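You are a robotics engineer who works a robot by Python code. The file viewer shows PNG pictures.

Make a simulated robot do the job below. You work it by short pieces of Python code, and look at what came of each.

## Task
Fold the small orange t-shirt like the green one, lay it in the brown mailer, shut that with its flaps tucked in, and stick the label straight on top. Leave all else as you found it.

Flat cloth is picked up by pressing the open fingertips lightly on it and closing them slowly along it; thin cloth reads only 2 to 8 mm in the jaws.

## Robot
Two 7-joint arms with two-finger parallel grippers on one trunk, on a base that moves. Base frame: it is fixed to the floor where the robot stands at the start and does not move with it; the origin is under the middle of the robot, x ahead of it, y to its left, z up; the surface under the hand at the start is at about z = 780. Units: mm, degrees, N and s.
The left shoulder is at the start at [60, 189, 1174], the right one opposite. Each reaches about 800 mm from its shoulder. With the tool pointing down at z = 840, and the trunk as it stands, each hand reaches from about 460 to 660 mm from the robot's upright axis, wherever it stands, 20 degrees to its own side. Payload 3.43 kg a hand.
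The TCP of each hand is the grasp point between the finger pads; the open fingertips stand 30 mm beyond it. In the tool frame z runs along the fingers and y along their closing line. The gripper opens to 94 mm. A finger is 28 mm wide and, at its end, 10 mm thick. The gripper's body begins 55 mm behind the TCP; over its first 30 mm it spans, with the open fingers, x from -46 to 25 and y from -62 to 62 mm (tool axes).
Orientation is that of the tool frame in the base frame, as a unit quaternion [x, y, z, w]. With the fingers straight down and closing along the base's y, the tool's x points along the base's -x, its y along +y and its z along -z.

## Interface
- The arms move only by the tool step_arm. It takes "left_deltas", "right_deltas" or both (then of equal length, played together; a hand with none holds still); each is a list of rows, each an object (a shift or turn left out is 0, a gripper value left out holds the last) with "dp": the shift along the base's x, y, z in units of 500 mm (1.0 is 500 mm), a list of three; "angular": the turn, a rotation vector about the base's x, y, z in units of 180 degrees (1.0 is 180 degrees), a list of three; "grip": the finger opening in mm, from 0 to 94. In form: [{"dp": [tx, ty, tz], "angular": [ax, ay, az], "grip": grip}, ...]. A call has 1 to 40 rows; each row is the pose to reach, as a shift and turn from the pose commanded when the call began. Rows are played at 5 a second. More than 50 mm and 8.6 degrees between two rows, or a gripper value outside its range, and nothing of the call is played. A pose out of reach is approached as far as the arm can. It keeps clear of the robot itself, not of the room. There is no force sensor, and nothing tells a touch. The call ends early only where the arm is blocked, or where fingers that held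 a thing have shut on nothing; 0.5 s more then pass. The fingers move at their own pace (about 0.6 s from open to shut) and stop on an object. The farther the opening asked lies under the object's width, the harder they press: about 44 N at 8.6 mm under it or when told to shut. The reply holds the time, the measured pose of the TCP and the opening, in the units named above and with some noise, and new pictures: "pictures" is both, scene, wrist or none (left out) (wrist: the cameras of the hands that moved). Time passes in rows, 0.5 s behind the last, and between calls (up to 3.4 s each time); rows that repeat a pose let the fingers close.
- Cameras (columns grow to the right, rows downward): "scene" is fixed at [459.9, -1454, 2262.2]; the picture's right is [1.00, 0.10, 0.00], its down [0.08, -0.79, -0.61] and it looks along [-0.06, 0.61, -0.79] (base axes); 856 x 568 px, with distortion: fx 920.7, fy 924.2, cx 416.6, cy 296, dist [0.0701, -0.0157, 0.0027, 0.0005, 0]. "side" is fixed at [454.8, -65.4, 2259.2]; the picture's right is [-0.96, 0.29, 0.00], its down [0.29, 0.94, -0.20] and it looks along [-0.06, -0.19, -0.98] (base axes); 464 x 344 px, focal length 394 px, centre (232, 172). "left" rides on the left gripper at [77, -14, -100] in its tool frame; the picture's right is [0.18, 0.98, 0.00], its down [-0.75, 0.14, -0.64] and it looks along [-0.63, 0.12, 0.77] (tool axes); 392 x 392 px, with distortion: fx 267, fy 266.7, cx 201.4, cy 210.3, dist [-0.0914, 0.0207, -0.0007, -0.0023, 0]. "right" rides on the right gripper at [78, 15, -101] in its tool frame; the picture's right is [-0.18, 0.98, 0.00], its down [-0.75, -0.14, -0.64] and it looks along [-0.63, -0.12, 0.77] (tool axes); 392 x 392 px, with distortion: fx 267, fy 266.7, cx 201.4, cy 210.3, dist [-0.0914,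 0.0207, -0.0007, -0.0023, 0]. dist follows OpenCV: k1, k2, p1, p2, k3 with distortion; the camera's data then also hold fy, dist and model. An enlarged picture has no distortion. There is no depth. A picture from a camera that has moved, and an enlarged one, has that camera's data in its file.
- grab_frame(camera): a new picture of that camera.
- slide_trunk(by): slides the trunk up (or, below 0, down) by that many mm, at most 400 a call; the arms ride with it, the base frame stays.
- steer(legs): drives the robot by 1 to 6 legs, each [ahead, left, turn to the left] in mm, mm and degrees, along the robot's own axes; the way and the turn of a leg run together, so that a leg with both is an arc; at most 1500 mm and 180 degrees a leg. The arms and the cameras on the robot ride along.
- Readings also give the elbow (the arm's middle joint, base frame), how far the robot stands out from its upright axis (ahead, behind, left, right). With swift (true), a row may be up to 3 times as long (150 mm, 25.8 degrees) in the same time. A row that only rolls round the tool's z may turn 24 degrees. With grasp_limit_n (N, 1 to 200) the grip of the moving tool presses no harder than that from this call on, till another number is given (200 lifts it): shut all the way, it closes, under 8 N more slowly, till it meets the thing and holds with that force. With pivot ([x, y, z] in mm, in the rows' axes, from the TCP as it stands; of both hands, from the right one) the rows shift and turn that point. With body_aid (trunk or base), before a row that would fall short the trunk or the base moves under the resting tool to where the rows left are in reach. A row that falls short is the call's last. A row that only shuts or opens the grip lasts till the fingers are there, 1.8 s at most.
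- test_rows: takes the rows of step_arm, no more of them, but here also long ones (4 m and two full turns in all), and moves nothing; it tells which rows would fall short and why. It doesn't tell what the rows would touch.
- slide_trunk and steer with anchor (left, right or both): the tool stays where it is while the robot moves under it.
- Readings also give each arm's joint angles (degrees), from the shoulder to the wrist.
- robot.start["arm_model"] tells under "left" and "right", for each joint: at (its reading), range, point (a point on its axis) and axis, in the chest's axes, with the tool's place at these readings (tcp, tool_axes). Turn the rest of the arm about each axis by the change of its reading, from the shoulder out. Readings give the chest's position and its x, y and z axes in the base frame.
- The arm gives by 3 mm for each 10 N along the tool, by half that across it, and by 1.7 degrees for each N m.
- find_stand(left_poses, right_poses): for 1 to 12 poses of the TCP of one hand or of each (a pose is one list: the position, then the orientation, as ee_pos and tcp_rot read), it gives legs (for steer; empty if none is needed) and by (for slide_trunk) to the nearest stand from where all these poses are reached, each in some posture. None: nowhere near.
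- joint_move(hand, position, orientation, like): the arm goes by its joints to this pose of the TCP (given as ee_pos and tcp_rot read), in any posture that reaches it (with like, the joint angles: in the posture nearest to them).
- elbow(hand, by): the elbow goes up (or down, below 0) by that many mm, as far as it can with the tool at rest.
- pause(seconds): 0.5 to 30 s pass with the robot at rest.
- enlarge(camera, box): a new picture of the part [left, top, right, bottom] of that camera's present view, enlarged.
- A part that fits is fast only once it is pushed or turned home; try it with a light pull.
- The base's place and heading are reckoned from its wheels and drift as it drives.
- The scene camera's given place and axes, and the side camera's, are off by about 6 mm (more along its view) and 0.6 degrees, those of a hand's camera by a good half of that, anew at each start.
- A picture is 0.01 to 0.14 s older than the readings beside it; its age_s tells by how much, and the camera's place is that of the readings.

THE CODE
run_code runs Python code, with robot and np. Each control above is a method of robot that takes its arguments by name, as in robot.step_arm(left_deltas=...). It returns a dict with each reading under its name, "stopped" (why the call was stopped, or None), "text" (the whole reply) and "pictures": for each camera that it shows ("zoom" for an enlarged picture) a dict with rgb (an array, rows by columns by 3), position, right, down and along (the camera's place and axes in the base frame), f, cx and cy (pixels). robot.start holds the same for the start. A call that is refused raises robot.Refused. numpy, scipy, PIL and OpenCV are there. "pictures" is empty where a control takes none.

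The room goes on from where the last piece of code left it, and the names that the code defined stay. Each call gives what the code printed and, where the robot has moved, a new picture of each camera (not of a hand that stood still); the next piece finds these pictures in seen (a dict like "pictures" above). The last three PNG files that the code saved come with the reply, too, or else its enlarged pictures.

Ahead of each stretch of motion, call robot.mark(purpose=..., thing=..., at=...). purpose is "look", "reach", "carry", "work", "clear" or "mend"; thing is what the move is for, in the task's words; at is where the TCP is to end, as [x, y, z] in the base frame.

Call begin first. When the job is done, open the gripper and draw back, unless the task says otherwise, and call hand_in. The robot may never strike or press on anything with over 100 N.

Request:
begin()

```text
The code runs in /workdir/runs/start0.
time: 0.0
left_ee_pos: [411.8, -58.0, 1002.9]
left_tcp_rot: [0.0, 1.0, -0.003, 0.004]
left_gripper_width: 94.1
left_joint angles: [-34.9, 31.2, 16.3, 91.6, 0.0, 40.2, 34.8]
left_elbow: [242.9, 60.9, 1391.2]
right_ee_pos: [173.2, -531.8, 996.3]
right_tcp_rot: [-0.003, 1.0, -0.003, 0.0]
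right_gripper_width: 94.1
right_joint angles: [71.7, 21.9, 19.3, 108.0, -0.2, 30.3, -71.9]
right_elbow: [120.1, -369.0, 1418.0]
trunk travel left (down, up): [-746.0, 244.0]
robot x, y, heading: [0.7, 1.8, -0.0]
stands out: [460.0, 230.0, 280.0, 590.0]
chest position: [0.9, -1.9, 1173.0]
chest axes: [[1.0, 0.0, -0.0009], [0.0, 1.0, 0.0017], [0.0009, -0.0017, 1.0]]
at 0 s; pictures: scene, right, left, side
```

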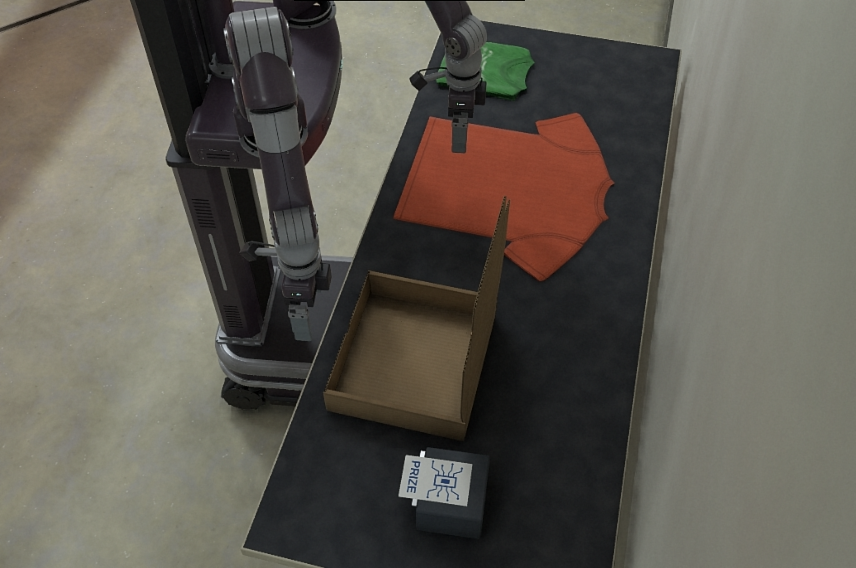

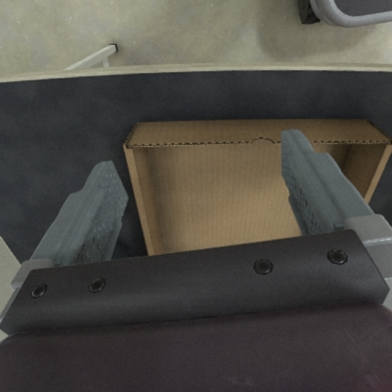

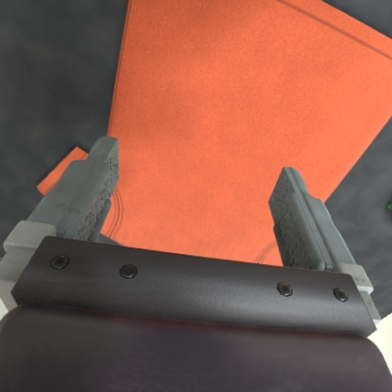

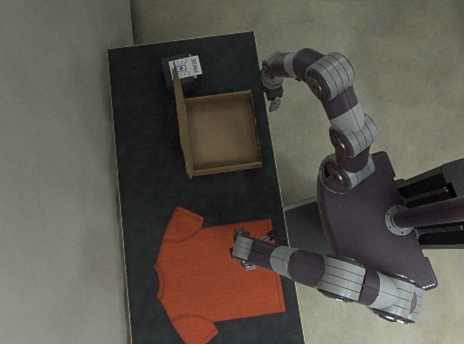

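```python
print(robot.start.keys())
for k,v in robot.start.items():
    if k not in('pictures','text'): print(k,v)
for c,p in robot.start['pictures'].items():
    print(c,{k:(v if k!='rgb' else v.shape) for k,v in p.items()})
import os;print(os.listdir('.'))
z=robot.enlarge(camera='scene',box=[420,20,560,120])
z2=robot.enlarge(camera='scene',box=[300,180,540,460])
z3=robot.enlarge(camera='scene',box=[380,430,510,550])
print({k:(v if k!='rgb' else v.shape) for k,v in z['pictures']['zoom'].items()})
```

```text
dict_keys(['stopped', 'text', 'time', 'left_ee_pos', 'left_tcp_rot', 'left_gripper_width', 'left_joint angles', 'left_elbow', 'right_ee_pos', 'right_tcp_rot', 'right_gripper_width', 'right_joint angles', 'right_elbow', 'trunk travel left (down, up)', 'robot x, y, heading', 'stands out', 'chest position', 'chest axes', 'pictures', 'arm_model'])
stopped None
time 0.0
left_ee_pos [411.8, -58.0, 1002.9]
left_tcp_rot [0.0, 1.0, -0.003, 0.004]
left_gripper_width 94.1
left_joint angles [-34.9, 31.2, 16.3, 91.6, 0.0, 40.2, 34.8]
left_elbow [242.9, 60.9, 1391.2]
right_ee_pos [173.2, -531.8, 996.3]
right_tcp_rot [-0.003, 1.0, -0.003, 0.0]
right_gripper_width 94.1
right_joint angles [71.7, 21.9, 19.3, 108.0, -0.2, 30.3, -71.9]
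right_elbow [120.1, -369.0, 1418.0]
trunk travel left (down, up) [-746.0, 244.0]
robot x, y, heading [0.7, 1.8, -0.0]
stands out [460.0, 230.0, 280.0, 590.0]
chest position [0.9, -1.9, 1173.0]
chest axes [[1.0, 0.0, -0.0009], [0.0, 1.0, 0.0017], [0.0009, -0.0017, 1.0]]
arm_model {'left': {'at': [-34.91, 31.23, 16.33, 91.61, 0.05, 40.22, 34.83], 'range': [[-129.0, 129.0], [-18.0, 155.0], [-26.0, 95.0], [2.0, 147.0], [-164.0, 164.0], [-115.0, 55.0], [-172.0, 172.0]], 'point': [[59.0, 190.7, -99.9], [58.9, 190.9, 0.1], [126.3, 144.0, 136.0], [241.5, 63.7, 217.8], [309.5, 16.2, 175.1], [408.2, -52.8, 36.2], [408.9, -53.4, -33.8]], 'axis': [[-0.0009, 0.0017, 1.0], [0.5723, 0.82, -0.0009], [0.5723, 0.82, -0.0009], [0.5723, 0.82, -0.0009], [-0.5368, 0.3755, 0.7556], [0.5718, 0.8204, -0.0015], [-0.0092, 0.0082, 0.9999]], 'slides': [False, False, False, False, False, False, False], 'tcp': [410.1, -54.5, -168.8], 'tool_axes': [[-1.0, 0.0007, -0.0092], [0.0007, 1.0, -0.0082], [0.0092, -0.0082, -0.9999]]}, 'right': {'at': [71.71, 21.87, 19.33, 108.05, -0.22, 30.34, -71.87], 'range': [[-129.0, 129.0], [-18.0, 155.0], [-26.0, 95.0], [2.0, 147.0], [-164.0, 164.0], [-115.0, 55.0], [-172.0, 172.0]], 'point': [[59.0, -187.0, -99.2], [58.9, -186.8, 0.8], [77.4, -242.7, 148.2], [118.3, -366.6, 245.1], [141.6, -437.0, 188.6], [171.3, -526.6, 30.7], [171.4, -527.2, -39.3]], 'axis': [[0.0009, -0.0017, -1.0], [0.9495, 0.3139, 0.0003], [0.9495, 0.3139, 0.0003], [0.9495, 0.3139, 0.0003], [0.1613, -0.4871, -0.8583], [0.9484, 0.317, -0.0016], [0.0014, -0.0093, -1.0]], 'slides': [False, False, False, False, False, False, False], 'tcp': [171.6, -528.5, -174.2], 'tool_axes': [[-1.0, -0.0061, -0.0013], [-0.006, 0.9999, -0.0093], [0.0014, -0.0093, -1.0]]}}
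scene {'position': array([  459.9, -1454. ,  2262.2]), 'right': array([0.9953, 0.0969, 0.    ]), 'down': array([ 0.0765, -0.7861, -0.6133]), 'along': array([-0.0594,  0.6104, -0.7899]), 'f': 920.7, 'cx': 416.6, 'cy': 296.0, 'fy': 924.2, 'dist': array([ 0.0701, -0.0157,  0.0027,  0.0005,  0.    ]), 'model': 'radial', 'age_s': 0.036, 'rgb': (568, 856, 3)}
right {'position': array([  94.5, -516.5, 1097.4]), 'right': array([ 0.1774,  0.9841, -0.007 ]), 'down': array([ 0.7553, -0.1316,  0.642 ]), 'along': array([ 0.6308, -0.1192, -0.7667]), 'f': 267.0, 'cx': 201.4, 'cy': 210.3, 'fy': 266.7, 'dist': array([-0.0914,  0.0207, -0.0007, -0.0023,  0.    ]), 'model': 'radial', 'age_s': 0.05, 'rgb': (392, 392, 3)}
left {'position': array([ 334.4,  -70.6, 1101.4]), 'right': array([-0.1841,  0.9829, -0.0069]), 'down': array([0.7493, 0.1449, 0.6461]), 'along': array([ 0.6361,  0.1137, -0.7632]), 'f': 267.0, 'cx': 201.4, 'cy': 210.3, 'fy': 266.7, 'dist': array([-0.0914,  0.0207, -0.0007, -0.0023,  0.    ]), 'model': 'radial', 'age_s': 0.04, 'rgb': (392, 392, 3)}
side {'position': array([ 454.8,  -65.4, 2259.2]), 'right': array([-0.9565,  0.2918,  0.    ]), 'down': array([ 0.2861,  0.9376, -0.1977]), 'along': array([-0.0577, -0.1891, -0.9803]), 'f': 393.9, 'cx': 232.0, 'cy': 172.0, 'age_s': 0.023, 'rgb': (344, 464, 3)}
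['now.json', '.link', '.new', '.mark', '.shown', 'printed.txt', 'pics']
{'position': array([  459.9, -1454. ,  2262.2]), 'right': array([0.9953, 0.0969, 0.    ]), 'down': array([ 0.0765, -0.7861, -0.6133]), 'along': array([-0.0594,  0.6104, -0.7899]), 'f': 5285.2, 'cx': 8.1, 'cy': 1572.6, 'age_s': 0.036, 'rgb': (569, 856, 3)}
at 0 s; pictures: 002_zoom.png, 003_zoom.png, 004_zoom.png
```

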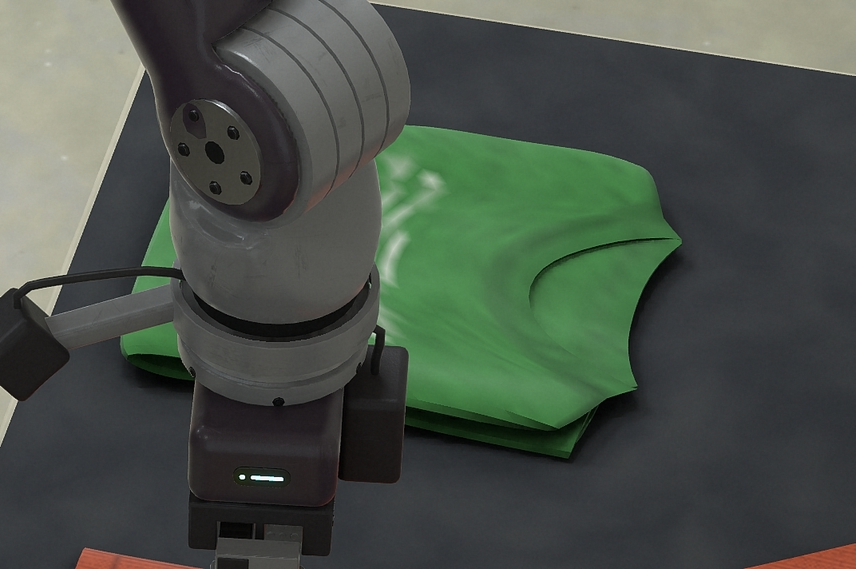

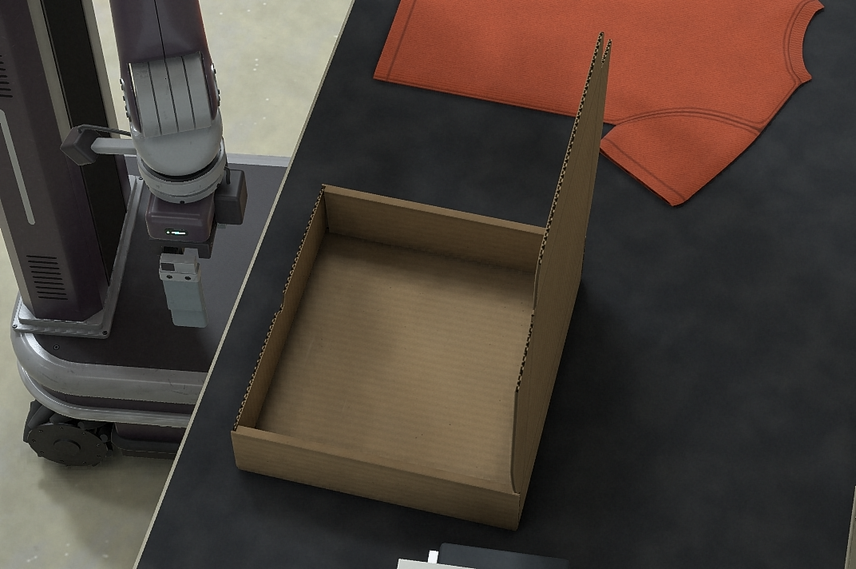

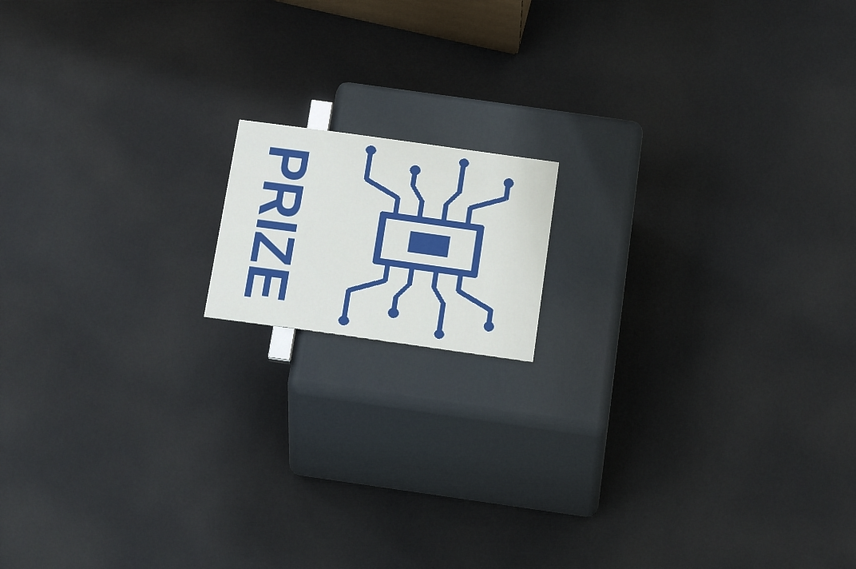

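```python
z=robot.enlarge(camera='side',box=[140,40,290,190]);zs1=z['pictures']['zoom']
z=robot.enlarge(camera='side',box=[140,190,310,344]);zs2=z['pictures']['zoom']
z=robot.enlarge(camera='scene',box=[380,95,630,295]);zsh=z['pictures']['zoom']
for q in (zs1,zs2,zsh): print({k:(v if k!='rgb' else v.shape) for k,v in q.items()})
print(os.listdir('pics'))
```

```text
{'position': array([ 454.8,  -65.4, 2259.2]), 'right': array([-0.9565,  0.2918,  0.    ]), 'down': array([ 0.2861,  0.9376, -0.1977]), 'along': array([-0.0577, -0.1891, -0.9803]), 'f': 903.3, 'cx': 271.0, 'cy': 302.7, 'age_s': 0.023, 'rgb': (344, 464, 3)}
{'position': array([ 454.8,  -65.4, 2259.2]), 'right': array([-0.9565,  0.2918,  0.    ]), 'down': array([ 0.2861,  0.9376, -0.1977]), 'along': array([-0.0577, -0.1891, -0.9803]), 'f': 879.9, 'cx': 247.6, 'cy': -40.2, 'age_s': 0.023, 'rgb': (344, 464, 3)}
{'position': array([  459.9, -1454. ,  2262.2]), 'right': array([0.9953, 0.0969, 0.    ]), 'down': array([ 0.0765, -0.7861, -0.6133]), 'along': array([-0.0594,  0.6104, -0.7899]), 'f': 2631.7, 'cx': 176.4, 'cy': 571.2, 'age_s': 0.036, 'rgb': (569, 856, 3)}
['001_scene.png', '001_right.png', '007_zoom.json', '004_zoom.png', '000_scene.png', '003_zoom.json', '005_zoom.png', '000_left.json', '001_right.json', '000_left.png', '002_zoom.json', '000_scene.json', '007_zoom.png', '001_side.png', '001_side.json', '000_right.png', '001_left.png', '001_left.json', '006_zoom.json', '006_zoom.png', '004_zoom.json', '000_side.json', '003_zoom.png', '002_zoom.png', '005_zoom.json', '001_scene.json', '000_right.json', '000_side.png']
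at 0 s; pictures: 005_zoom.png, 006_zoom.png, 007_zoom.png
```

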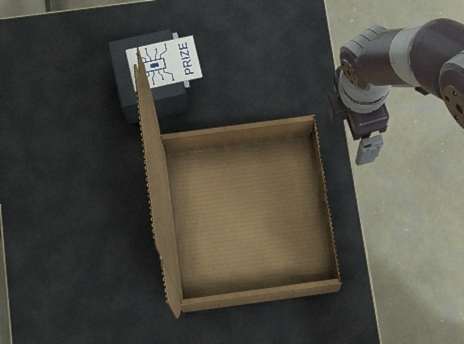

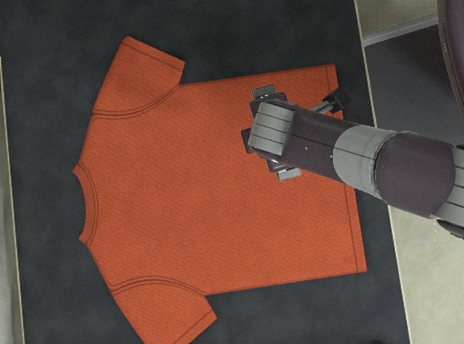

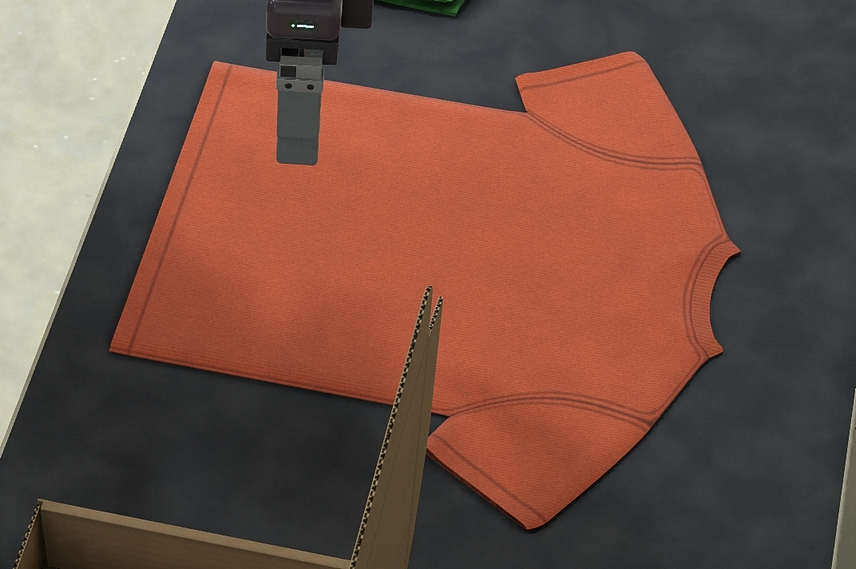

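```python
import cv2, json
from PIL import Image
from scipy.spatial.transform import Rotation as R
def ray(c,u,v):
    fx=c['f'];fy=c.get('fy',fx)
    if 'dist' in c and c['dist'] is not None:
        K=np.array([[fx,0,c['cx']],[0,fy,c['cy']],[0,0,1.]])
        x,y=cv2.undistortPoints(np.array([[[u,v]]],float),K,np.array(c['dist'],float))[0,0]
    else: x=(u-c['cx'])/fx;y=(v-c['cy'])/fy
    d=x*np.array(c['right'])+y*np.array(c['down'])+np.array(c['along'])
    return np.array(c['position'],float),d/np.linalg.norm(d)
def onz(c,u,v,z):
    o,d=ray(c,u,v);return o+d*(z-o[2])/d[2]
def onplane(c,u,v,p,n):
    o,d=ray(c,u,v);return o+d*np.dot(np.array(p)-o,n)/np.dot(d,n)
def tri(*obs):
    A=np.zeros((3,3));b=np.zeros(3);rs=[]
    for c,u,v in obs:
        o,d=ray(c,u,v);M=np.eye(3)-np.outer(d,d);A+=M;b+=M@o;rs.append((o,M))
    p=np.linalg.solve(A,b)
    return p.round(1),[round(float(np.linalg.norm(M@(p-o))),1) for o,M in rs]
def proj(c,p):
    q=np.array(p,float)-np.array(c['position'])
    x,y,z=q@np.array(c['right']),q@np.array(c['down']),q@np.array(c['along'])
    x/=z;y/=z
    if 'dist' in c and c['dist'] is not None:
        k1,k2,p1,p2,k3=c['dist'];r2=x*x+y*y;s=1+k1*r2+k2*r2*r2+k3*r2**3
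        x,y=x*s+2*p1*x*y+p2*(r2+2*x*x),y*s+p1*(r2+2*y*y)+2*p2*x*y
    return np.array([c['cx']+c['f']*x,c['cy']+c.get('fy',c['f'])*y])
def zoom(cam,box): return robot.enlarge(camera=cam,box=box)['pictures']['zoom']
np.set_printoptions(suppress=True,precision=1,linewidth=150)
def ld(n):
    j=json.load(open(f'pics/{n}.json'));return j
print(ld('003_zoom'))
zg=ld('002_zoom');zb=ld('003_zoom');zl=ld('004_zoom')
za=zoom('scene',[455,190,535,320])
zb2=zoom('scene',[440,300,520,445])
zb3=zoom('scene',[315,260,415,420])
```

```text
{'position': [459.9, -1454.0, 2262.2], 'right': [0.9953, 0.0969, 0.0], 'down': [0.0765, -0.7861, -0.6133], 'along': [-0.0594, 0.6104, -0.7899], 'f': 1880.6, 'cx': 421.1, 'cy': 235.9, 'age_s': 0.036}
at 0 s; pictures: 008_zoom.png, 009_zoom.png, 010_zoom.png
```

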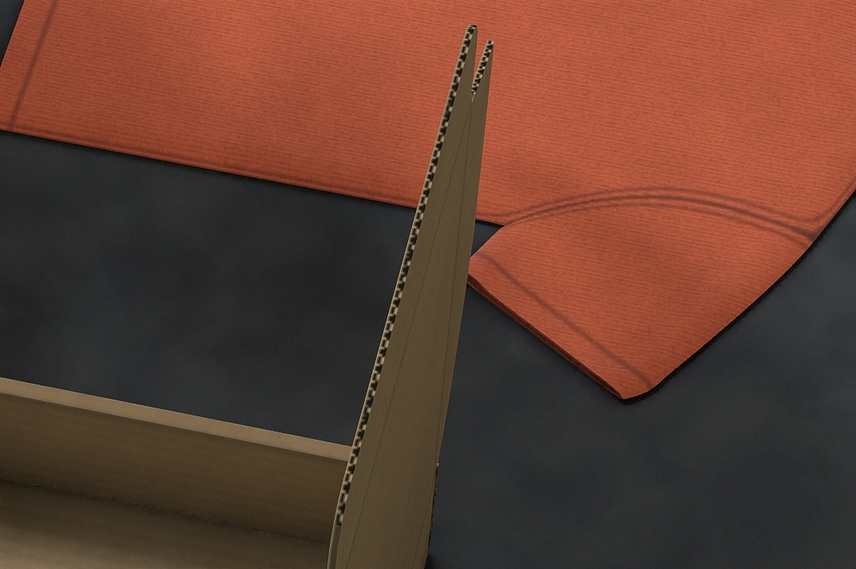

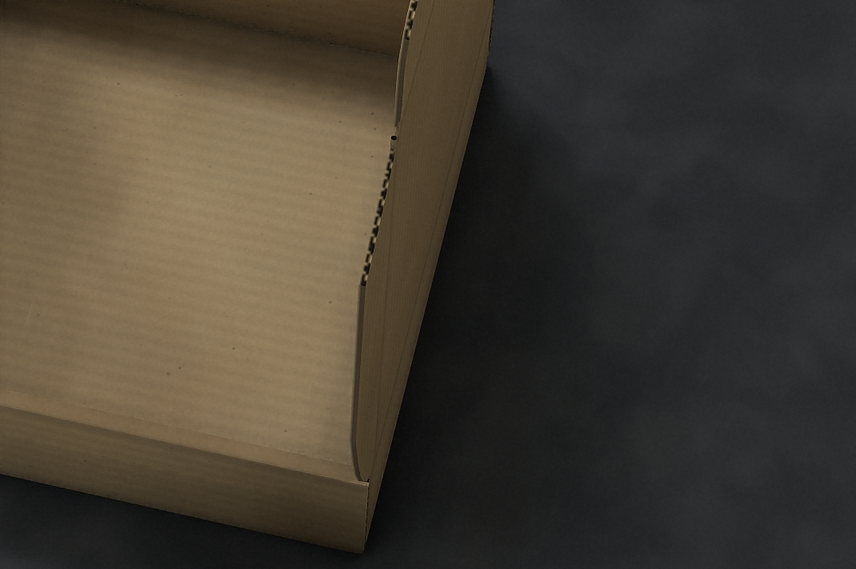

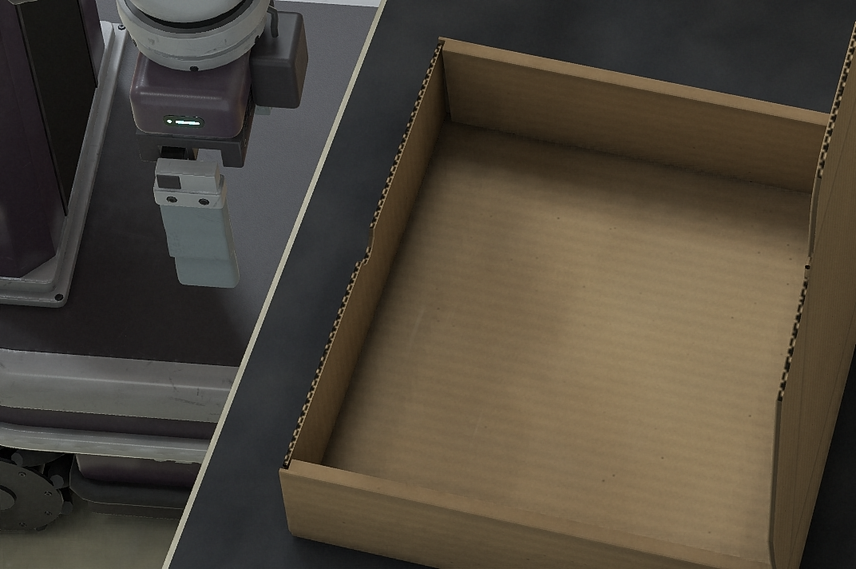

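```python
zs3=zoom('side',[160,50,210,115])
zs4=zoom('side',[165,120,215,185])
zs5=zoom('side',[185,85,270,180])
```

```text
at 0 s; pictures: 011_zoom.png, 012_zoom.png, 013_zoom.png
```

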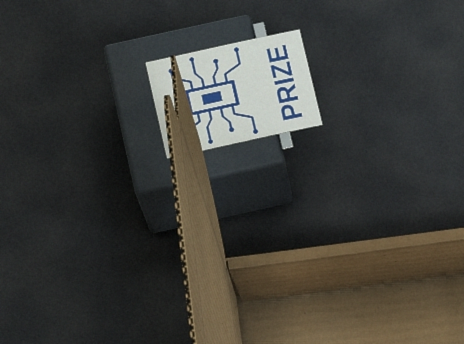

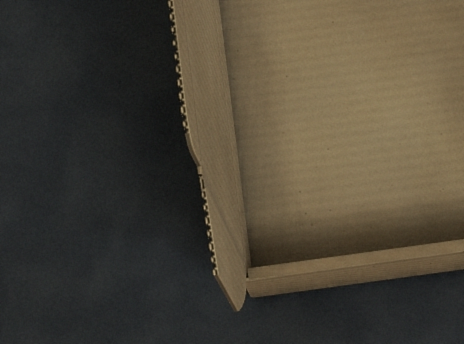

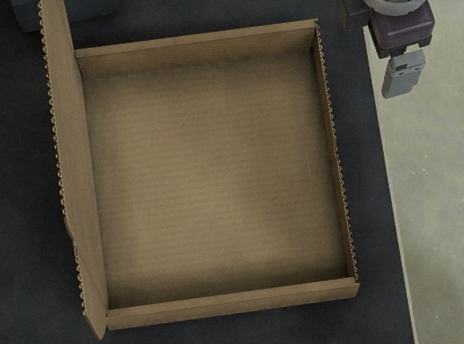

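```python
zr1=zoom('right',[110,100,392,270])
zg2=zoom('scene',[470,30,545,110])
zg3=zoom('scene',[425,40,480,100])
```

```text
at 0 s; pictures: 014_zoom.png, 015_zoom.png, 016_zoom.png
```

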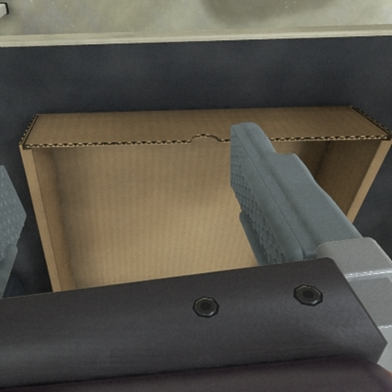

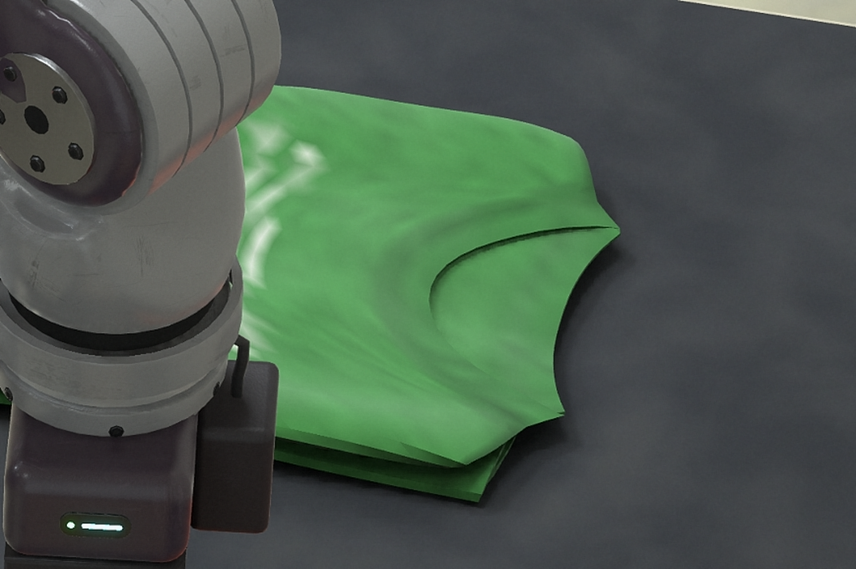

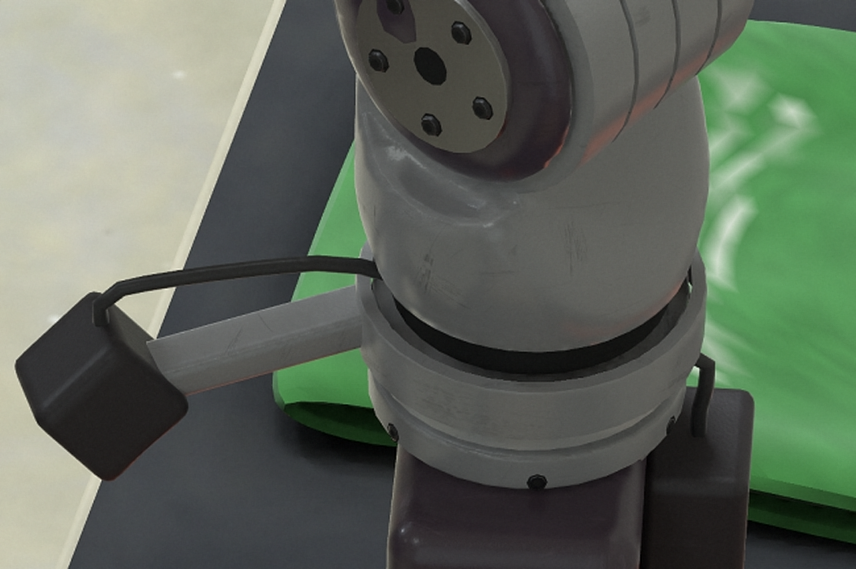

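```python
zr1=ld('014_zoom')
P={}
# shirt in scene zoom (zsh) and side zoom (zs2)
pairs={'hemR':((110,350),(335,65)),'hemL':((215,61),(367,271)),'neckR':((723,351),(72,169)),'neckL':((741,252),(79,239)),
'slvR_out':((537,529),(127,37)),'slvR_in':((427,447),(186,62)),'pitR':((449,416),(180,84)),'slvL_in':((515,77),(217,319)),'pitL':((527,113),(206,294)),'shR':((651,427),(93,112)),'shL':((702,164),(111,293))}
for k,(a,b) in pairs.items():
    print(k,tri((zsh,*a),(zs2,*b)),onz(zsh,*a,783),onz(zs2,*b,783))
print('slvL_out',onz(zsh,636,52,783))
print('green')
for k,a in {'neckL':(682,241),'neckR':(637,388),'shR':(560,430),'lowR':(570,458),'foldR':(122,345),'foldRb':(130,365),'shL':(648,170),'edgeL':(410,125),'foldL':(168,200)}.items():
    print(k,onz(zg,*a,785),onz(zg,*a,800))
print('box')
for k,(a,b) in {'FL top':((323,185),(358,283)),'FR top':((233,431),(317,19)),'BR top':((519,494),(75,50))}.items():
    print(k,tri((zb,*a),(zs5,*b)))
print('FRb',onz(zb,238,469,780),'BRb',onz(zb,517,530,780))
print('label')
for k,(a,b) in {'a':((239,120),(323,125)),'b':((205,317),(300,29)),'c':((533,362),(146,62))}.items():
    print(k,tri((zl,*a),(zs3,*b)))
```

```text
hemR (array([ 283.2, -134.4,  816.5]), [1.3, 1.3]) [ 277.7 -103.7  783. ] [ 280.6 -136.   783. ]
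hemL (array([334.5, 183.4, 824.3]), [2.4, 2.4]) [328.4 230.7 783. ] [333.5 190.6 783. ]
neckR (array([734.8, -99.5, 825.6]), [0.8, 0.8]) [742.1 -59.5 783. ] [ 743.9 -100.5  783. ]
neckL (array([751.8,   6.8, 823.7]), [0.7, 0.7]) [759.4  48.  783. ] [761.    8.9 783. ]
slvR_out (array([ 598.5, -277.3,  819.5]), [1.5, 1.5]) [ 603.5 -247.4  783. ] [ 600.5 -282.7  783. ]
slvR_in (array([ 517.9, -209.7,  820.3]), [2.2, 2.2]) [ 521.6 -177.4  783. ] [ 517.3 -213.5  783. ]
pitR (array([ 534.9, -178.4,  820.3]), [0.1, 0.1]) [ 536.8 -145.4  783. ] [ 537.  -181.3  783. ]
slvL_in (array([577.2, 181.8, 829.9]), [2.0, 2.0]) [578.9 235.1 783. ] [583.3 189.9 783. ]
pitL (array([585.5, 142.4, 827.6]), [0.2, 0.2]) [589.6 192.1 783. ] [589.3 148.9 783. ]
shR (array([ 680.9, -176.2,  821.9]), [0.3, 0.3]) [ 686.6 -141.7  783. ] [ 687.4 -179.2  783. ]
shL (array([724.3,  98.4, 826.5]), [0.9, 0.9]) [731.4 145.2 783. ] [733.4 103.4 783. ]
slvL_out [679.5 276.2 783. ]
green
neckL [572.  454.3 785. ] [570.9 434.9 800. ]
neckR [554.7 353.  785. ] [553.8 334.7 800. ]
shR [522.8 322.4 785. ] [522.2 304.4 800. ]
lowR [527.6 304.8 785. ] [526.9 286.9 800. ]
foldR [332.8 360.  785. ] [334.1 341.6 800. ]
foldRb [337.3 347.1 785. ] [338.6 328.8 800. ]
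shL [556.  502.8 785. ] [555.  482.9 800. ]
edgeL [448.8 524.8 785. ] [448.9 504.7 800. ]
foldL [344.8 460.9 785. ] [345.9 441.5 800. ]
box
FL top (array([ 258.2, -331.4,  876.6]), [1.5, 1.5])
FR top (array([ 214.4, -610.2,  874.9]), [0.0, 0.0])
BR top (array([ 463.6, -649.6,  876.9]), [0.9, 0.9])
FRb [ 208.6 -592.1  780. ] BRb [ 465.5 -630.1  780. ]
label
a (array([ 370.6, -723.5,  883.7]), [0.2, 0.2])
b (array([ 366.5, -798.8,  884.5]), [0.3, 0.3])
c (array([ 478. , -805.2,  886.4]), [0.2, 0.2])
at 0 s; pictures: none, as the robot has not moved
```

```python
S=robot.start
def tool(S,h):
    return np.array(S[h+'_ee_pos']),R.from_quat(S[h+'_tcp_rot']).as_matrix()
def draw(c,pts,name,img=None):
    im=np.ascontiguousarray((c['rgb'] if img is None else img).copy())
    for p in pts:
        u,v=proj(c,p)
        if abs(u)<5000 and abs(v)<5000: cv2.circle(im,(int(round(u)),int(round(v))),3,(255,255,0),1)
    Image.fromarray(im).save(name)
def fingerpts(S,h):
    p,M=tool(S,h);w=S[h+'_gripper_width']/2
    return [p+M@np.array([x,s*(w+t),30]) for x in(-14,14) for s in(-1,1) for t in(0,10)]
a=zoom('scene',[425,100,500,160]);draw(a,fingerpts(S,'left'),'a.png')
b=zoom('scene',[265,290,340,350]);draw(b,fingerpts(S,'right'),'b.png')
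c=zoom('side',[250,75,310,120]);draw(c,fingerpts(S,'right'),'c.png')
cal_a,cal_b,cal_c=a,b,c
for cam,h in((a,'left'),(b,'right'),(c,'right')):
    print(np.array([proj(cam,p) for p in fingerpts(S,h)]).tolist())
```

```text
[[453.03536746044574, 562.0824109096243], [449.9478803179251, 595.1549935872897], [481.1101192813142, 261.35093968715523], [483.9934619459388, 230.46511433405385], [319.871513282839, 553.8338035665904], [316.3417180350017, 586.8457139995091], [351.9692872097305, 253.64391617303409], [355.2659139890283, 222.8126808384593]]
[[474.82318165395145, 535.3908958857767], [465.6667167575413, 581.0292283200172], [557.6021158746386, 122.79798352753362], [566.0548903290273, 80.66703726111052], [320.7436413715384, 523.7353876435271], [310.9919209068362, 569.2826232291201], [408.9074202732272, 111.94995734059913], [417.9104041971657, 69.89983590395568]]
[[96.0836462798753, 81.46575628348648], [89.29309161976721, 61.916149565283376], [160.87554997600554, 267.9978290203632], [167.85731176672002, 288.09790980028436], [154.081031010504, 64.44707547177927], [147.22188425520713, 44.94324528162372], [219.52631572696797, 250.53927693555386], [226.57836607469912, 270.59162417077835]]
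at 0 s; pictures: a.png, b.png, c.png
```

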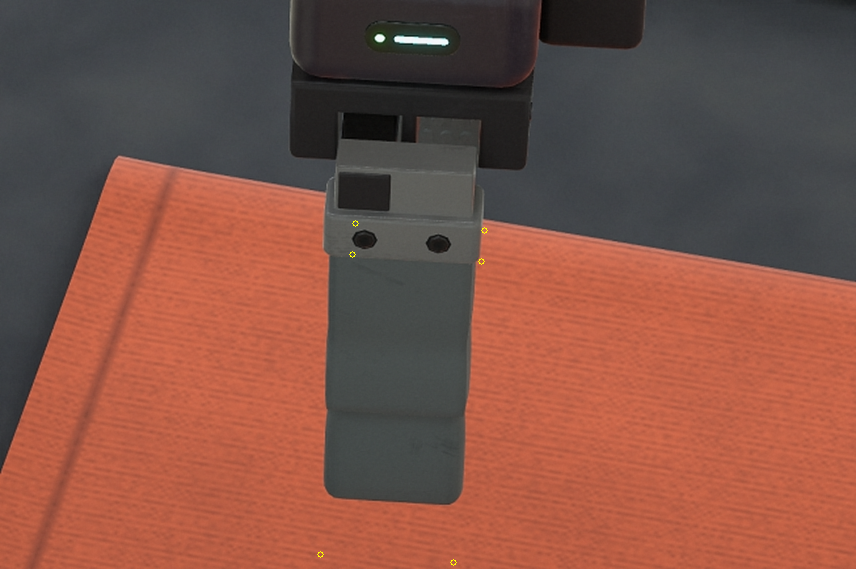

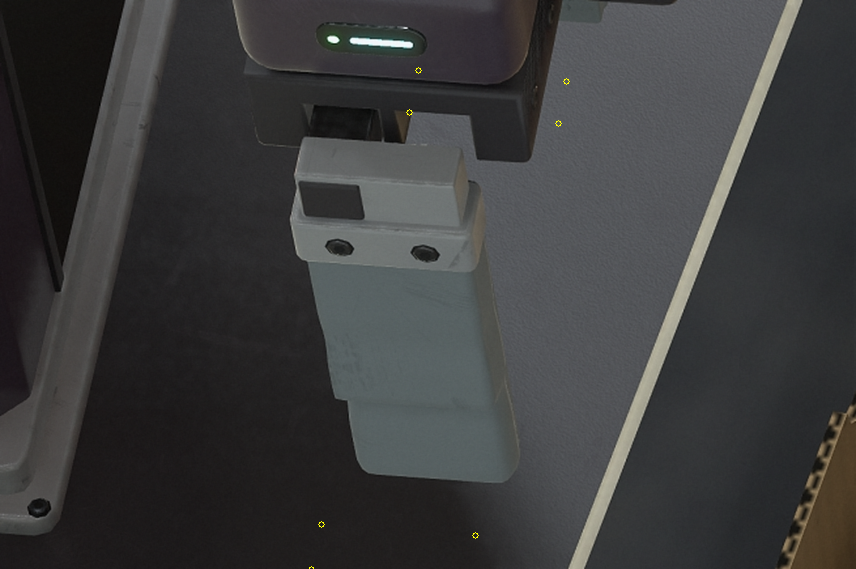

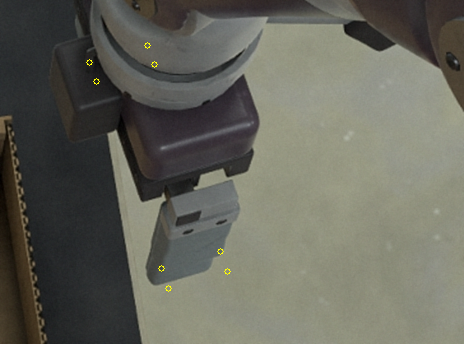

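```python
zl1=zoom('left',[20,110,130,220])
zr2=zoom('right',[100,100,200,200])
zr3=zoom('right',[300,90,392,182])
```

```text
at 0 s; pictures: 020_zoom.png, 021_zoom.png, 022_zoom.png
```

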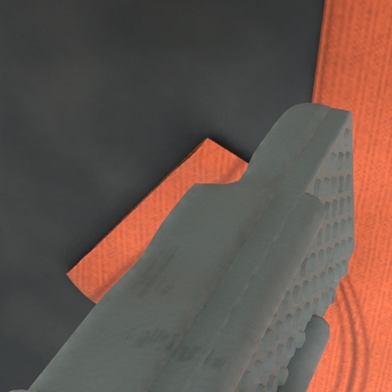

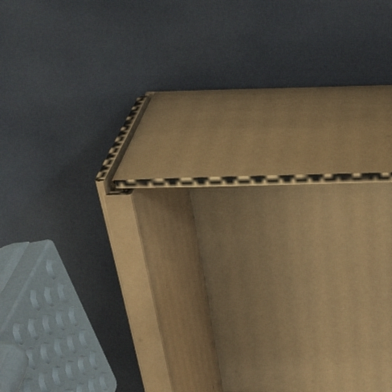

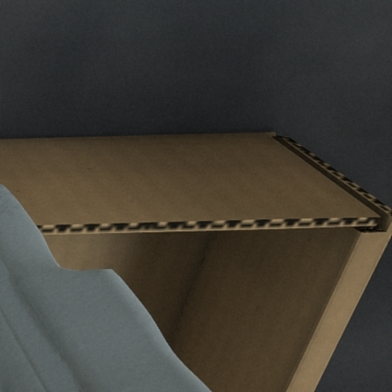

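```python
from scipy.optimize import least_squares
OBS=[]  # (camname, cam, u, v, ptname)
KNOWN={} # name -> (pos, sigma)
ONTABLE={} # name-> height above table
def ob(cn,c,name,u,v): OBS.append((cn,{k:v_ for k,v_ in c.items() if k!='rgb'},u,v,name))
for k,(a_,b_) in pairs.items():
    ob('scene',zsh,k,*a_);ob('side',zs2,k,*b_);ONTABLE[k]=3
ob('left',zl1,'slvR_in',208,138);ob('left',zl1,'slvR_out',67,273)
ob('scene',zb3,'FLtop',441,38);ob('side',zs5,'FLtop',359,285);
ob('scene',zb3,'FRtop',279,470);ob('side',zs5,'FRtop',316,18);ob('right',zr2,'FRtop',95,180)
ob('scene',zb3,'FRbot',291,535);ob('right',zr2,'FRbot',145,94);ONTABLE['FRbot']=1
ob('right',zr3,'FLtop',395,210)
ob('scene',zb,'BRtop',519,494);ob('side',zs5,'BRtop',75,50)
for k,(a_,b_) in {'la':((239,120),(323,125)),'lb':((205,317),(300,29)),'lc':((533,362),(146,62))}.items():
    ob('scene',zl,k,*a_);ob('side',zs3,k,*b_)
def fmid(S,h,s):
    p,M=tool(S,h);w=S[h+'_gripper_width']/2
    return p+M@np.array([0,s*(w+10),29.5])
KNOWN['fL']=(fmid(S,'left',-1),3);ob('scene',cal_a,'fL',393,501)
KNOWN['fR']=(fmid(S,'right',-1),3);ob('scene',cal_b,'fR',438,479)
KNOWN['fR2']=(fmid(S,'right',1),3);ob('side',cal_c,'fR2',180,278)
CN=['scene','side','left','right']
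CORR={n:np.zeros(6) for n in CN}
def cc(c,n,x=None):
    x=CORR[n] if x is None else x
    M=np.array([c['right'],c['down'],c['along']],float).T
    M2=M@R.from_rotvec(np.radians(x[:3])).as_matrix()
    d=dict(c);d['position']=np.array(c['position'])+M@x[3:];d['right'],d['down'],d['along']=M2.T
    return d
def bundle(tz=(780,10),verbose=True):
    global TZ,PTS
    names=sorted(set(o[4] for o in OBS));p0=[]
    for n in names:
        os_=[(cc(o[1],o[0]),o[2],o[3]) for o in OBS if o[4]==n]
        p0.append(KNOWN[n][0] if n in KNOWN else (tri(*os_)[0] if len(os_)>1 else onz(*os_[0],780)))
    def res(x):
        r=[];C={n:x[6*i:6*i+6] for i,n in enumerate(CN)};t=x[24];PP=dict(zip(names,x[25:].reshape(-1,3)))
        for cn,c,u,v,n in OBS:
            c2=cc(c,cn,C[cn]);o,d=ray(c2,u,v);e=PP[n]-o;e=e-d*(e@d)
            r+=list(e/(1.2 if cn in('scene','side') else 1.5))
        for n in CN:
            if n in('scene','side'): r+=list(C[n][:3]/0.5)+list(C[n][3:]/np.array([5,5,10]))
            else: r+=list(C[n][:3]/0.35)+list(C[n][3:]/3.5)
        for n,(p,s) in KNOWN.items():
            if n in PP: r+=list((PP[n]-p)/s)
        for n,h in ONTABLE.items():
            if n in PP: r.append((PP[n][2]-t-h)/1.5)
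        r.append((t-tz[0])/tz[1])
        return np.array(r)
    x0=np.r_[np.concatenate([CORR[n] for n in CN]),780,np.ravel(p0)]
    s=least_squares(res,x0,loss='soft_l1')
    for i,n in enumerate(CN): CORR[n]=s.x[6*i:6*i+6]
    TZ=s.x[24];PTS=dict(zip(names,s.x[25:].reshape(-1,3)))
    if verbose:
        print('cost',s.cost,'table',TZ)
        for n in CN: print(n,np.round(CORR[n],2).tolist())
        for n in names: print(n,PTS[n],[round(float(np.linalg.norm(np.cross(PTS[n]-ray(cc(o[1],o[0]),o[2],o[3])[0],ray(cc(o[1],o[0]),o[2],o[3])[1]))),1) for o in OBS if o[4]==n], KNOWN[n][0] if n in KNOWN else '')
bundle(tz=(780,30))
```

```text
cost 15.574295302532464 table 781.6165992260397
scene [-0.5, -0.15, 0.24, -1.39, 3.76, -7.86]
side [-0.08, 0.21, -0.18, 1.36, 1.4, -1.99]
left [0.14, -0.11, 0.03, -1.02, -2.57, -1.51]
right [-0.05, 0.12, 0.26, 2.6, 3.69, -1.81]
BRtop [ 459.2 -655.9  848.4] [0.9, 0.9] 
FLtop [ 249.  -330.1  844. ] [0.7, 0.3, 1.0] 
FRbot [ 205.1 -616.4  783.2] [0.6, 1.0] 
FRtop [ 204.5 -617.1  848.3] [0.6, 1.0, 0.5] 
fL [ 409.8 -116.   973. ] [0.3] [ 412.  -115.2  973.7]
fR [ 175.4 -589.   966.8] [0.3] [ 173.5 -589.   967.1]
fR2 [ 174.8 -473.8  965.8] [0.3] [ 172.9 -474.9  966.5]
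hemL [326.4 196.2 784.3] [0.4, 0.3] 
hemR [ 274.6 -131.2  783.7] [0.9, 0.7] 
la [ 364.5 -731.1  856.7] [0.3, 0.3] 
lb [ 360.3 -807.6  857.9] [0.1, 0.1] 
lc [ 474.  -814.1  859. ] [0.5, 0.5] 
neckL [754.   15.1 784. ] [0.8, 0.7] 
neckR [736.7 -93.4 785.3] [0.9, 0.9] 
pitL [583.8 155.2 784.8] [1.2, 1.2] 
pitR [ 531.7 -175.3  784.5] [0.7, 0.7] 
shL [726.1 109.7 784.4] [0.6, 0.6] 
shR [ 681.2 -172.7  784.6] [0.1, 0.1] 
slvL_in [575.5 196.5 785.3] [1.2, 1.1] 
slvR_in [ 516.3 -207.3  784.9] [1.0, 4.9, 0.8] 
slvR_out [ 596.2 -276.3  784.3] [2.4, 1.4, 0.4]
at 0 s; pictures: none, as the robot has not moved
```

```python
TZ=781.
def C(c,n): return cc(c,n)
hemC=(PTS['hemL']+PTS['hemR'])/2;neckC=(PTS['neckL']+PTS['neckR'])/2
su=neckC-hemC;su[2]=0;su/=np.linalg.norm(su);sv=np.array([-su[1],su[0],0])
print(hemC,np.degrees(np.arctan2(su[1],su[0])))
def toS(p): return np.array([(p-hemC)@su,(p-hemC)@sv,p[2]])
def frS(u,v,z): p=hemC+u*su+v*sv;p[2]=z;return p
for k in pairs: print(k,toS(PTS[k]))
print('slvL_out',toS(onz(C(zsh,'scene'),636,52,784)))
g=C(zg,'scene')
for k,(a_,z_) in {'neckL':((682,241),795),'neckR':((637,388),795),'shR':((560,430),798),'lowR':((570,458),783),'foldR':((122,345),795),'foldRb':((130,365),784),'shL':((648,168),800),'edgeL':((410,125),800),'foldL':((168,200),797)}.items():
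    print(k,toS(onz(g,*a_,z_)))
def ortho(c,x0,x1,y0,y1,z,res=1.0,org=None,u=None,v=None):
    # image: right = -v, up = +u
    org=hemC if org is None else org;u=su if u is None else u;v=sv if v is None else v
    U,V=np.meshgrid(np.arange(x1,x0,-res),np.arange(y1,y0,-res),indexing='ij')
    Pp=org[None,None]+U[...,None]*u+V[...,None]*v;Pp[...,2]=z
    q=Pp-np.array(c['position']);x=q@np.array(c['right']);y=q@np.array(c['down']);zz=q@np.array(c['along']);x/=zz;y/=zz
    if c.get('dist') is not None:
        k1,k2,p1,p2,k3=c['dist'];r2=x*x+y*y;s=1+k1*r2+k2*r2*r2
        x,y=x*s+2*p1*x*y+p2*(r2+2*x*x),y*s+p1*(r2+2*y*y)+2*p2*x*y
    return cv2.remap(c['rgb'],(c['cx']+c['f']*x).astype('f4'),(c['cy']+c.get('fy',c['f'])*y).astype('f4'),cv2.INTER_CUBIC)
def grid(im,x0,x1,y0,y1,res=1.0,step=50):
    im=np.ascontiguousarray(im);ov=im.copy()
    for x in range(int(np.ceil(x0/step)*step),int(x1),step):
        r=int((x1-x)/res);cv2.line(ov,(0,r),(im.shape[1],r),(255,255,255),1);cv2.putText(im,str(x),(2,r-2),0,.4,(255,255,0),1);cv2.putText(ov,str(x),(2,r-2),0,.4,(255,255,0),1)
    for y in range(int(np.ceil(y0/step)*step),int(y1),step):
        c_=int((y1-y)/res);cv2.line(ov,(c_,0),(c_,im.shape[0]),(255,255,255),1);cv2.putText(im,str(y),(c_+2,12),0,.4,(255,255,0),1);cv2.putText(ov,str(y),(c_+2,12),0,.4,(255,255,0),1)
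    return cv2.addWeighted(im,.75,ov,.25,0)
zz=zoom('scene',[370,10,660,300])
Image.fromarray(grid(ortho(C(zz,'scene'),-100,560,-330,650,785),-100,560,-330,650)).save('a.png')
```

```text
[300.5  32.5 784. ] -9.151068990360052
hemR [   0.5 -165.7  783.7]
hemL [ -0.5 165.7 784.3]
neckR [450.7 -54.9 785.3]
neckL [450.5  54.9 784. ]
slvR_out [ 341.1 -257.8  784.3]
slvR_in [ 251.2 -202.4  784.9]
pitR [ 261.4 -168.4  784.5]
slvL_in [245.4 205.6 785.3]
pitL [260.2 166.3 784.8]
shR [ 408.5 -142.   784.6]
shL [408.  144.  784.4]
slvL_out [336.3 263.  784. ]
neckL [204.7 407.6 795. ]
neckR [203.4 307.7 795. ]
shR [177.5 269.9 798. ]
lowR [182.7 271.1 783. ]
foldR [-13.7 280.9 795. ]
foldRb [-10.3 282.1 784. ]
shL [182.1 446.6 800. ]
edgeL [ 75.1 450.2 800. ]
foldL [-16.9 377.3 797. ]
at 0 s; pictures: a.png
```

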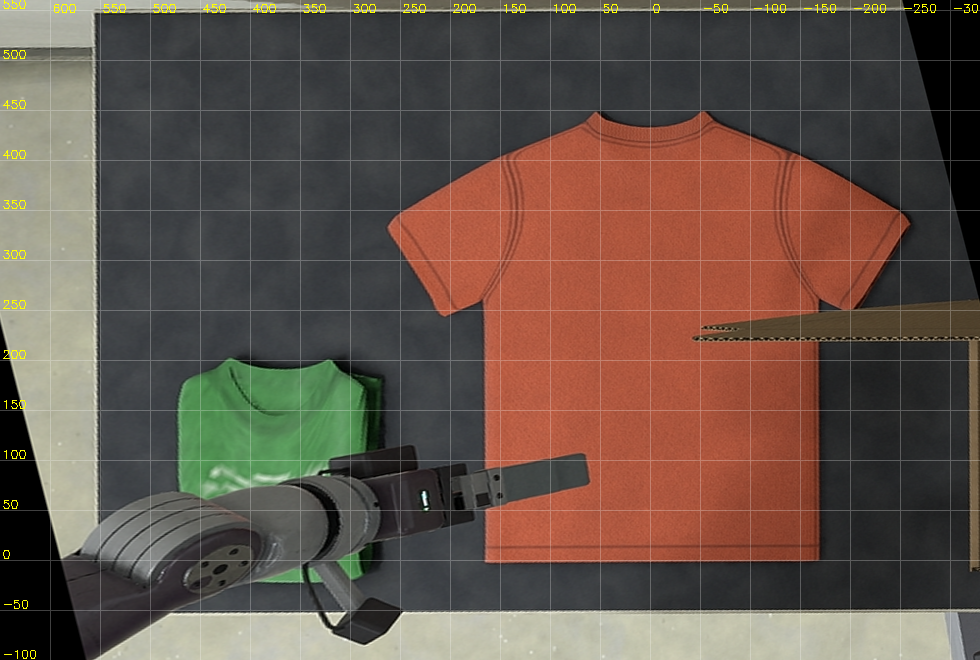

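```python
FL,FR,BR=PTS['FLtop'],PTS['FRtop'],PTS['BRtop']
bv=FL-FR;bv[2]=0;W=np.linalg.norm(bv);bv/=W;bu=np.array([bv[1],-bv[0],0])
bO=(FL+FR)/2;bO[2]=0
print(W,np.degrees(np.arctan2(bu[1],bu[0])),bO)
def toB(p): return np.array([(p-bO)@bu,(p-bO)@bv,p[2]])
def frB(u,v,z): p=bO+u*bu+v*bv;p[2]=z;return p
print(toB(BR))
sc=lambda c:C(c,'scene');sd=lambda c:C(c,'side')
for k,(o1,o2) in {'frontflapL':((za,473,25),(zs4,187,133)),'dustL':((za,490,41),(zs4,215,272)),'notchL':((za,473,98),(zs4,200,167)),
  'dustR':((zb2,363,283),(zs3,173,57)),'frontflapR':((zb2,407,40),(zs3,167,96)),'hingeR':((zb2,366,482),(zs3,229,260))}.items():
    p,e=tri((sc(o1[0]),*o1[1:]),(sd(o2[0]),*o2[1:]));print(k,toB(p),e)
AM=S['arm_model']
def fk(h,q):
    m=AM[h];T=np.eye(4);pts=[]
    for i in range(7):
        a=np.array(m['axis'][i]);a=a/np.linalg.norm(a);p=np.array(m['point'][i]);Rm=R.from_rotvec(a*np.radians(q[i]-m['at'][i])).as_matrix()
        pts.append(T[:3,:3]@p+T[:3,3])
        Ti=np.eye(4);Ti[:3,:3]=Rm;Ti[:3,3]=p-Rm@p;T=T@Ti
    return T[:3,:3]@np.array(m['tcp'])+T[:3,3],T[:3,:3]@np.array(m['tool_axes']).T,np.array(pts)
print(fk('left',AM['left']['at']))
pp=np.array(AM['left']['point']);print(np.linalg.norm(np.diff(pp,axis=0),axis=1))
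print(robot.start['text'])
```

```text
290.39374725994657 -8.80905563174615 [ 226.7 -473.6    0. ]
[ 257.6 -144.6  848.4]
frontflapL [ 259.2  120.8 1149.7] [1.5, 1.5]
dustL [ 259.3  184.6 1075.4] [1.5, 1.5]
notchL [ 259.9  128.2 1101.4] [0.1, 0.1]
dustR [ 258.5 -185.8 1075.1] [0.9, 0.9]
frontflapR [ 258.6 -122.4 1150.5] [0.7, 0.7]
hingeR [ 256.8 -143.7  847.3] [1.0, 1.0]
(array([ 410.1,  -54.5, -168.8]), array([[-1.,  0.,  0.],
       [ 0.,  1., -0.],
       [-0., -0., -1.]]), array([[ 59. , 190.7, -99.9],
       [ 58.9, 190.9,   0.1],
       [126.3, 144. , 136. ],
       [241.5,  63.7, 217.8],
       [309.5,  16.2, 175.1],
       [408.2, -52.8,  36.2],
       [408.9, -53.4, -33.8]]))
[100.  158.8 162.5  93.3 183.8  70. ]
time: 0.0
left_ee_pos: [411.8, -58.0, 1002.9]
left_tcp_rot: [0.0, 1.0, -0.003, 0.004]
left_gripper_width: 94.1
left_joint angles: [-34.9, 31.2, 16.3, 91.6, 0.0, 40.2, 34.8]
left_elbow: [242.9, 60.9, 1391.2]
right_ee_pos: [173.2, -531.8, 996.3]
right_tcp_rot: [-0.003, 1.0, -0.003, 0.0]
right_gripper_width: 94.1
right_joint angles: [71.7, 21.9, 19.3, 108.0, -0.2, 30.3, -71.9]
right_elbow: [120.1, -369.0, 1418.0]
trunk travel left (down, up): [-746.0, 244.0]
robot x, y, heading: [0.7, 1.8, -0.0]
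stands out: [460.0, 230.0, 280.0, 590.0]
chest position: [0.9, -1.9, 1173.0]
chest axes: [[1.0, 0.0, -0.0009], [0.0, 1.0, 0.0017], [0.0009, -0.0017, 1.0]]
at 0 s; pictures: none, as the robot has not moved
```

```python
def ik(h,p,M,q0,base=(0.,0.,0.),cz=1173.,margin=2,reg=0.01):
    Rb=R.from_euler('z',base[2],degrees=True).as_matrix()
    pc=Rb.T@(np.array(p)-np.array([base[0],base[1],cz]));Mc=Rb.T@M
    rg=np.array(AM[h]['range']);lo=rg[:,0]+margin;hi=rg[:,1]-margin
    q0=np.clip(np.array(q0,float),lo+.01,hi-.01)
    def f(q):
        a,b,_=fk(h,q);return np.r_[a-pc,R.from_matrix(b@Mc.T).as_rotvec()*300,reg*(q-q0)]
    s=least_squares(f,q0,bounds=(lo,hi),max_nfev=60)
    return s.x,np.linalg.norm(s.fun[:6])
def Mdown(yaw=0): return R.from_euler('z',yaw,degrees=True).as_matrix()@np.diag([-1.,1,-1])
for cz in (1100,1173,1250,1320):
    out=[]
    for r in range(150,620,25):
        q,e=ik('left',[59+r,190,811],Mdown(),[0,31,16,91,0,40,0],cz=cz)
        if e<1: out.append(r)
    print(cz,out)
def rowsto(p0,M0,p1,M1,grip=None):
    r={'dp':((np.array(p1)-p0)/500).tolist(),'angular':(R.from_matrix(M1@M0.T).as_rotvec()/np.pi).tolist()}
    if grip is not None:r['grip']=grip
    return r
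pl,Ml=tool(S,'left');pr,Mr=tool(S,'right')
for tgt in (frS(25,-150,811),frS(25,150,811),frS(330,240,811),frS(330,-70,811)):
    print(tgt,robot.test_rows(left_deltas=[rowsto(pl,Ml,tgt,Mdown(-9))])['text'])
for tgt in (frS(330,-240,811),frS(330,70,811),frS(25,150,811),frS(25,-150,811)):
    print(tgt,robot.test_rows(right_deltas=[rowsto(pr,Mr,tgt,Mdown(-9))])['text'])
```

```text
1100 [150, 175, 200, 225, 250, 275, 300, 325, 350, 375, 400, 425, 450, 475, 500, 525, 550]
1173 [150, 175, 200, 225, 250, 275, 300, 325, 350, 375, 400, 425, 450, 475, 500, 525, 550]
1250 [150, 175, 200, 225, 250, 275, 300, 325, 350, 375, 400, 425, 450, 475, 500, 525]
1320 [150, 175, 200, 225, 250, 275, 300, 325, 350, 375, 400, 425, 450, 475, 500]
[ 301.3 -119.6  811. ] every row is in reach
[349.  176.6 811. ] every row is in reach
[664.4 216.9 811. ] left hand would fall short: row 1 (row 1: joint 6 at its end (1 is at the shoulder); short by 66.0 mm and 1.0 degrees; no clear posture reaches the last pose from here; it does with the base 100.0 mm ahead and 0.0 to the left; it does with the tool turned by [18.0, -24.0, 0.0] degrees about the base axes; with body_aid the robot looks for a place from which the rows are in reach)
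[615.1 -89.1 811. ] left hand would fall short: row 1 (row 1: joint 6 at its end (1 is at the shoulder); short by 81.0 mm and 3.0 degrees; no clear posture reaches the last pose from here; it does with the base 71.0 mm ahead and -71.0 to the left; with body_aid the robot looks for a place from which the rows are in reach)
[ 588.1 -257.   811. ] every row is in reach
[637.4  49.1 811. ] right hand would fall short: row 1 (row 1: the arm would meet the other arm; short by 219.0 mm and 2.0 degrees; no clear posture reaches the last pose from here; it does with the base 212.0 mm ahead and 212.0 to the left; with body_aid the robot looks for a place from which the rows are in reach)
[349.  176.6 811. ] right hand would fall short: row 1 (row 1: the arm would meet the robot's body; short by 469.0 mm and 6.0 degrees; another posture of the arm reaches the last pose; with body_aid the robot looks for a place from which the rows are in reach)
[ 301.3 -119.6  811. ] right hand would fall short: row 1 (row 1: the arm would meet the robot's body; short by 169.0 mm and 4.0 degrees; the last pose is in reach with the trunk moved by 150.0 mm; with body_aid the robot looks for a place from which the rows are in reach)
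at 0 s; pictures: scene, side
```

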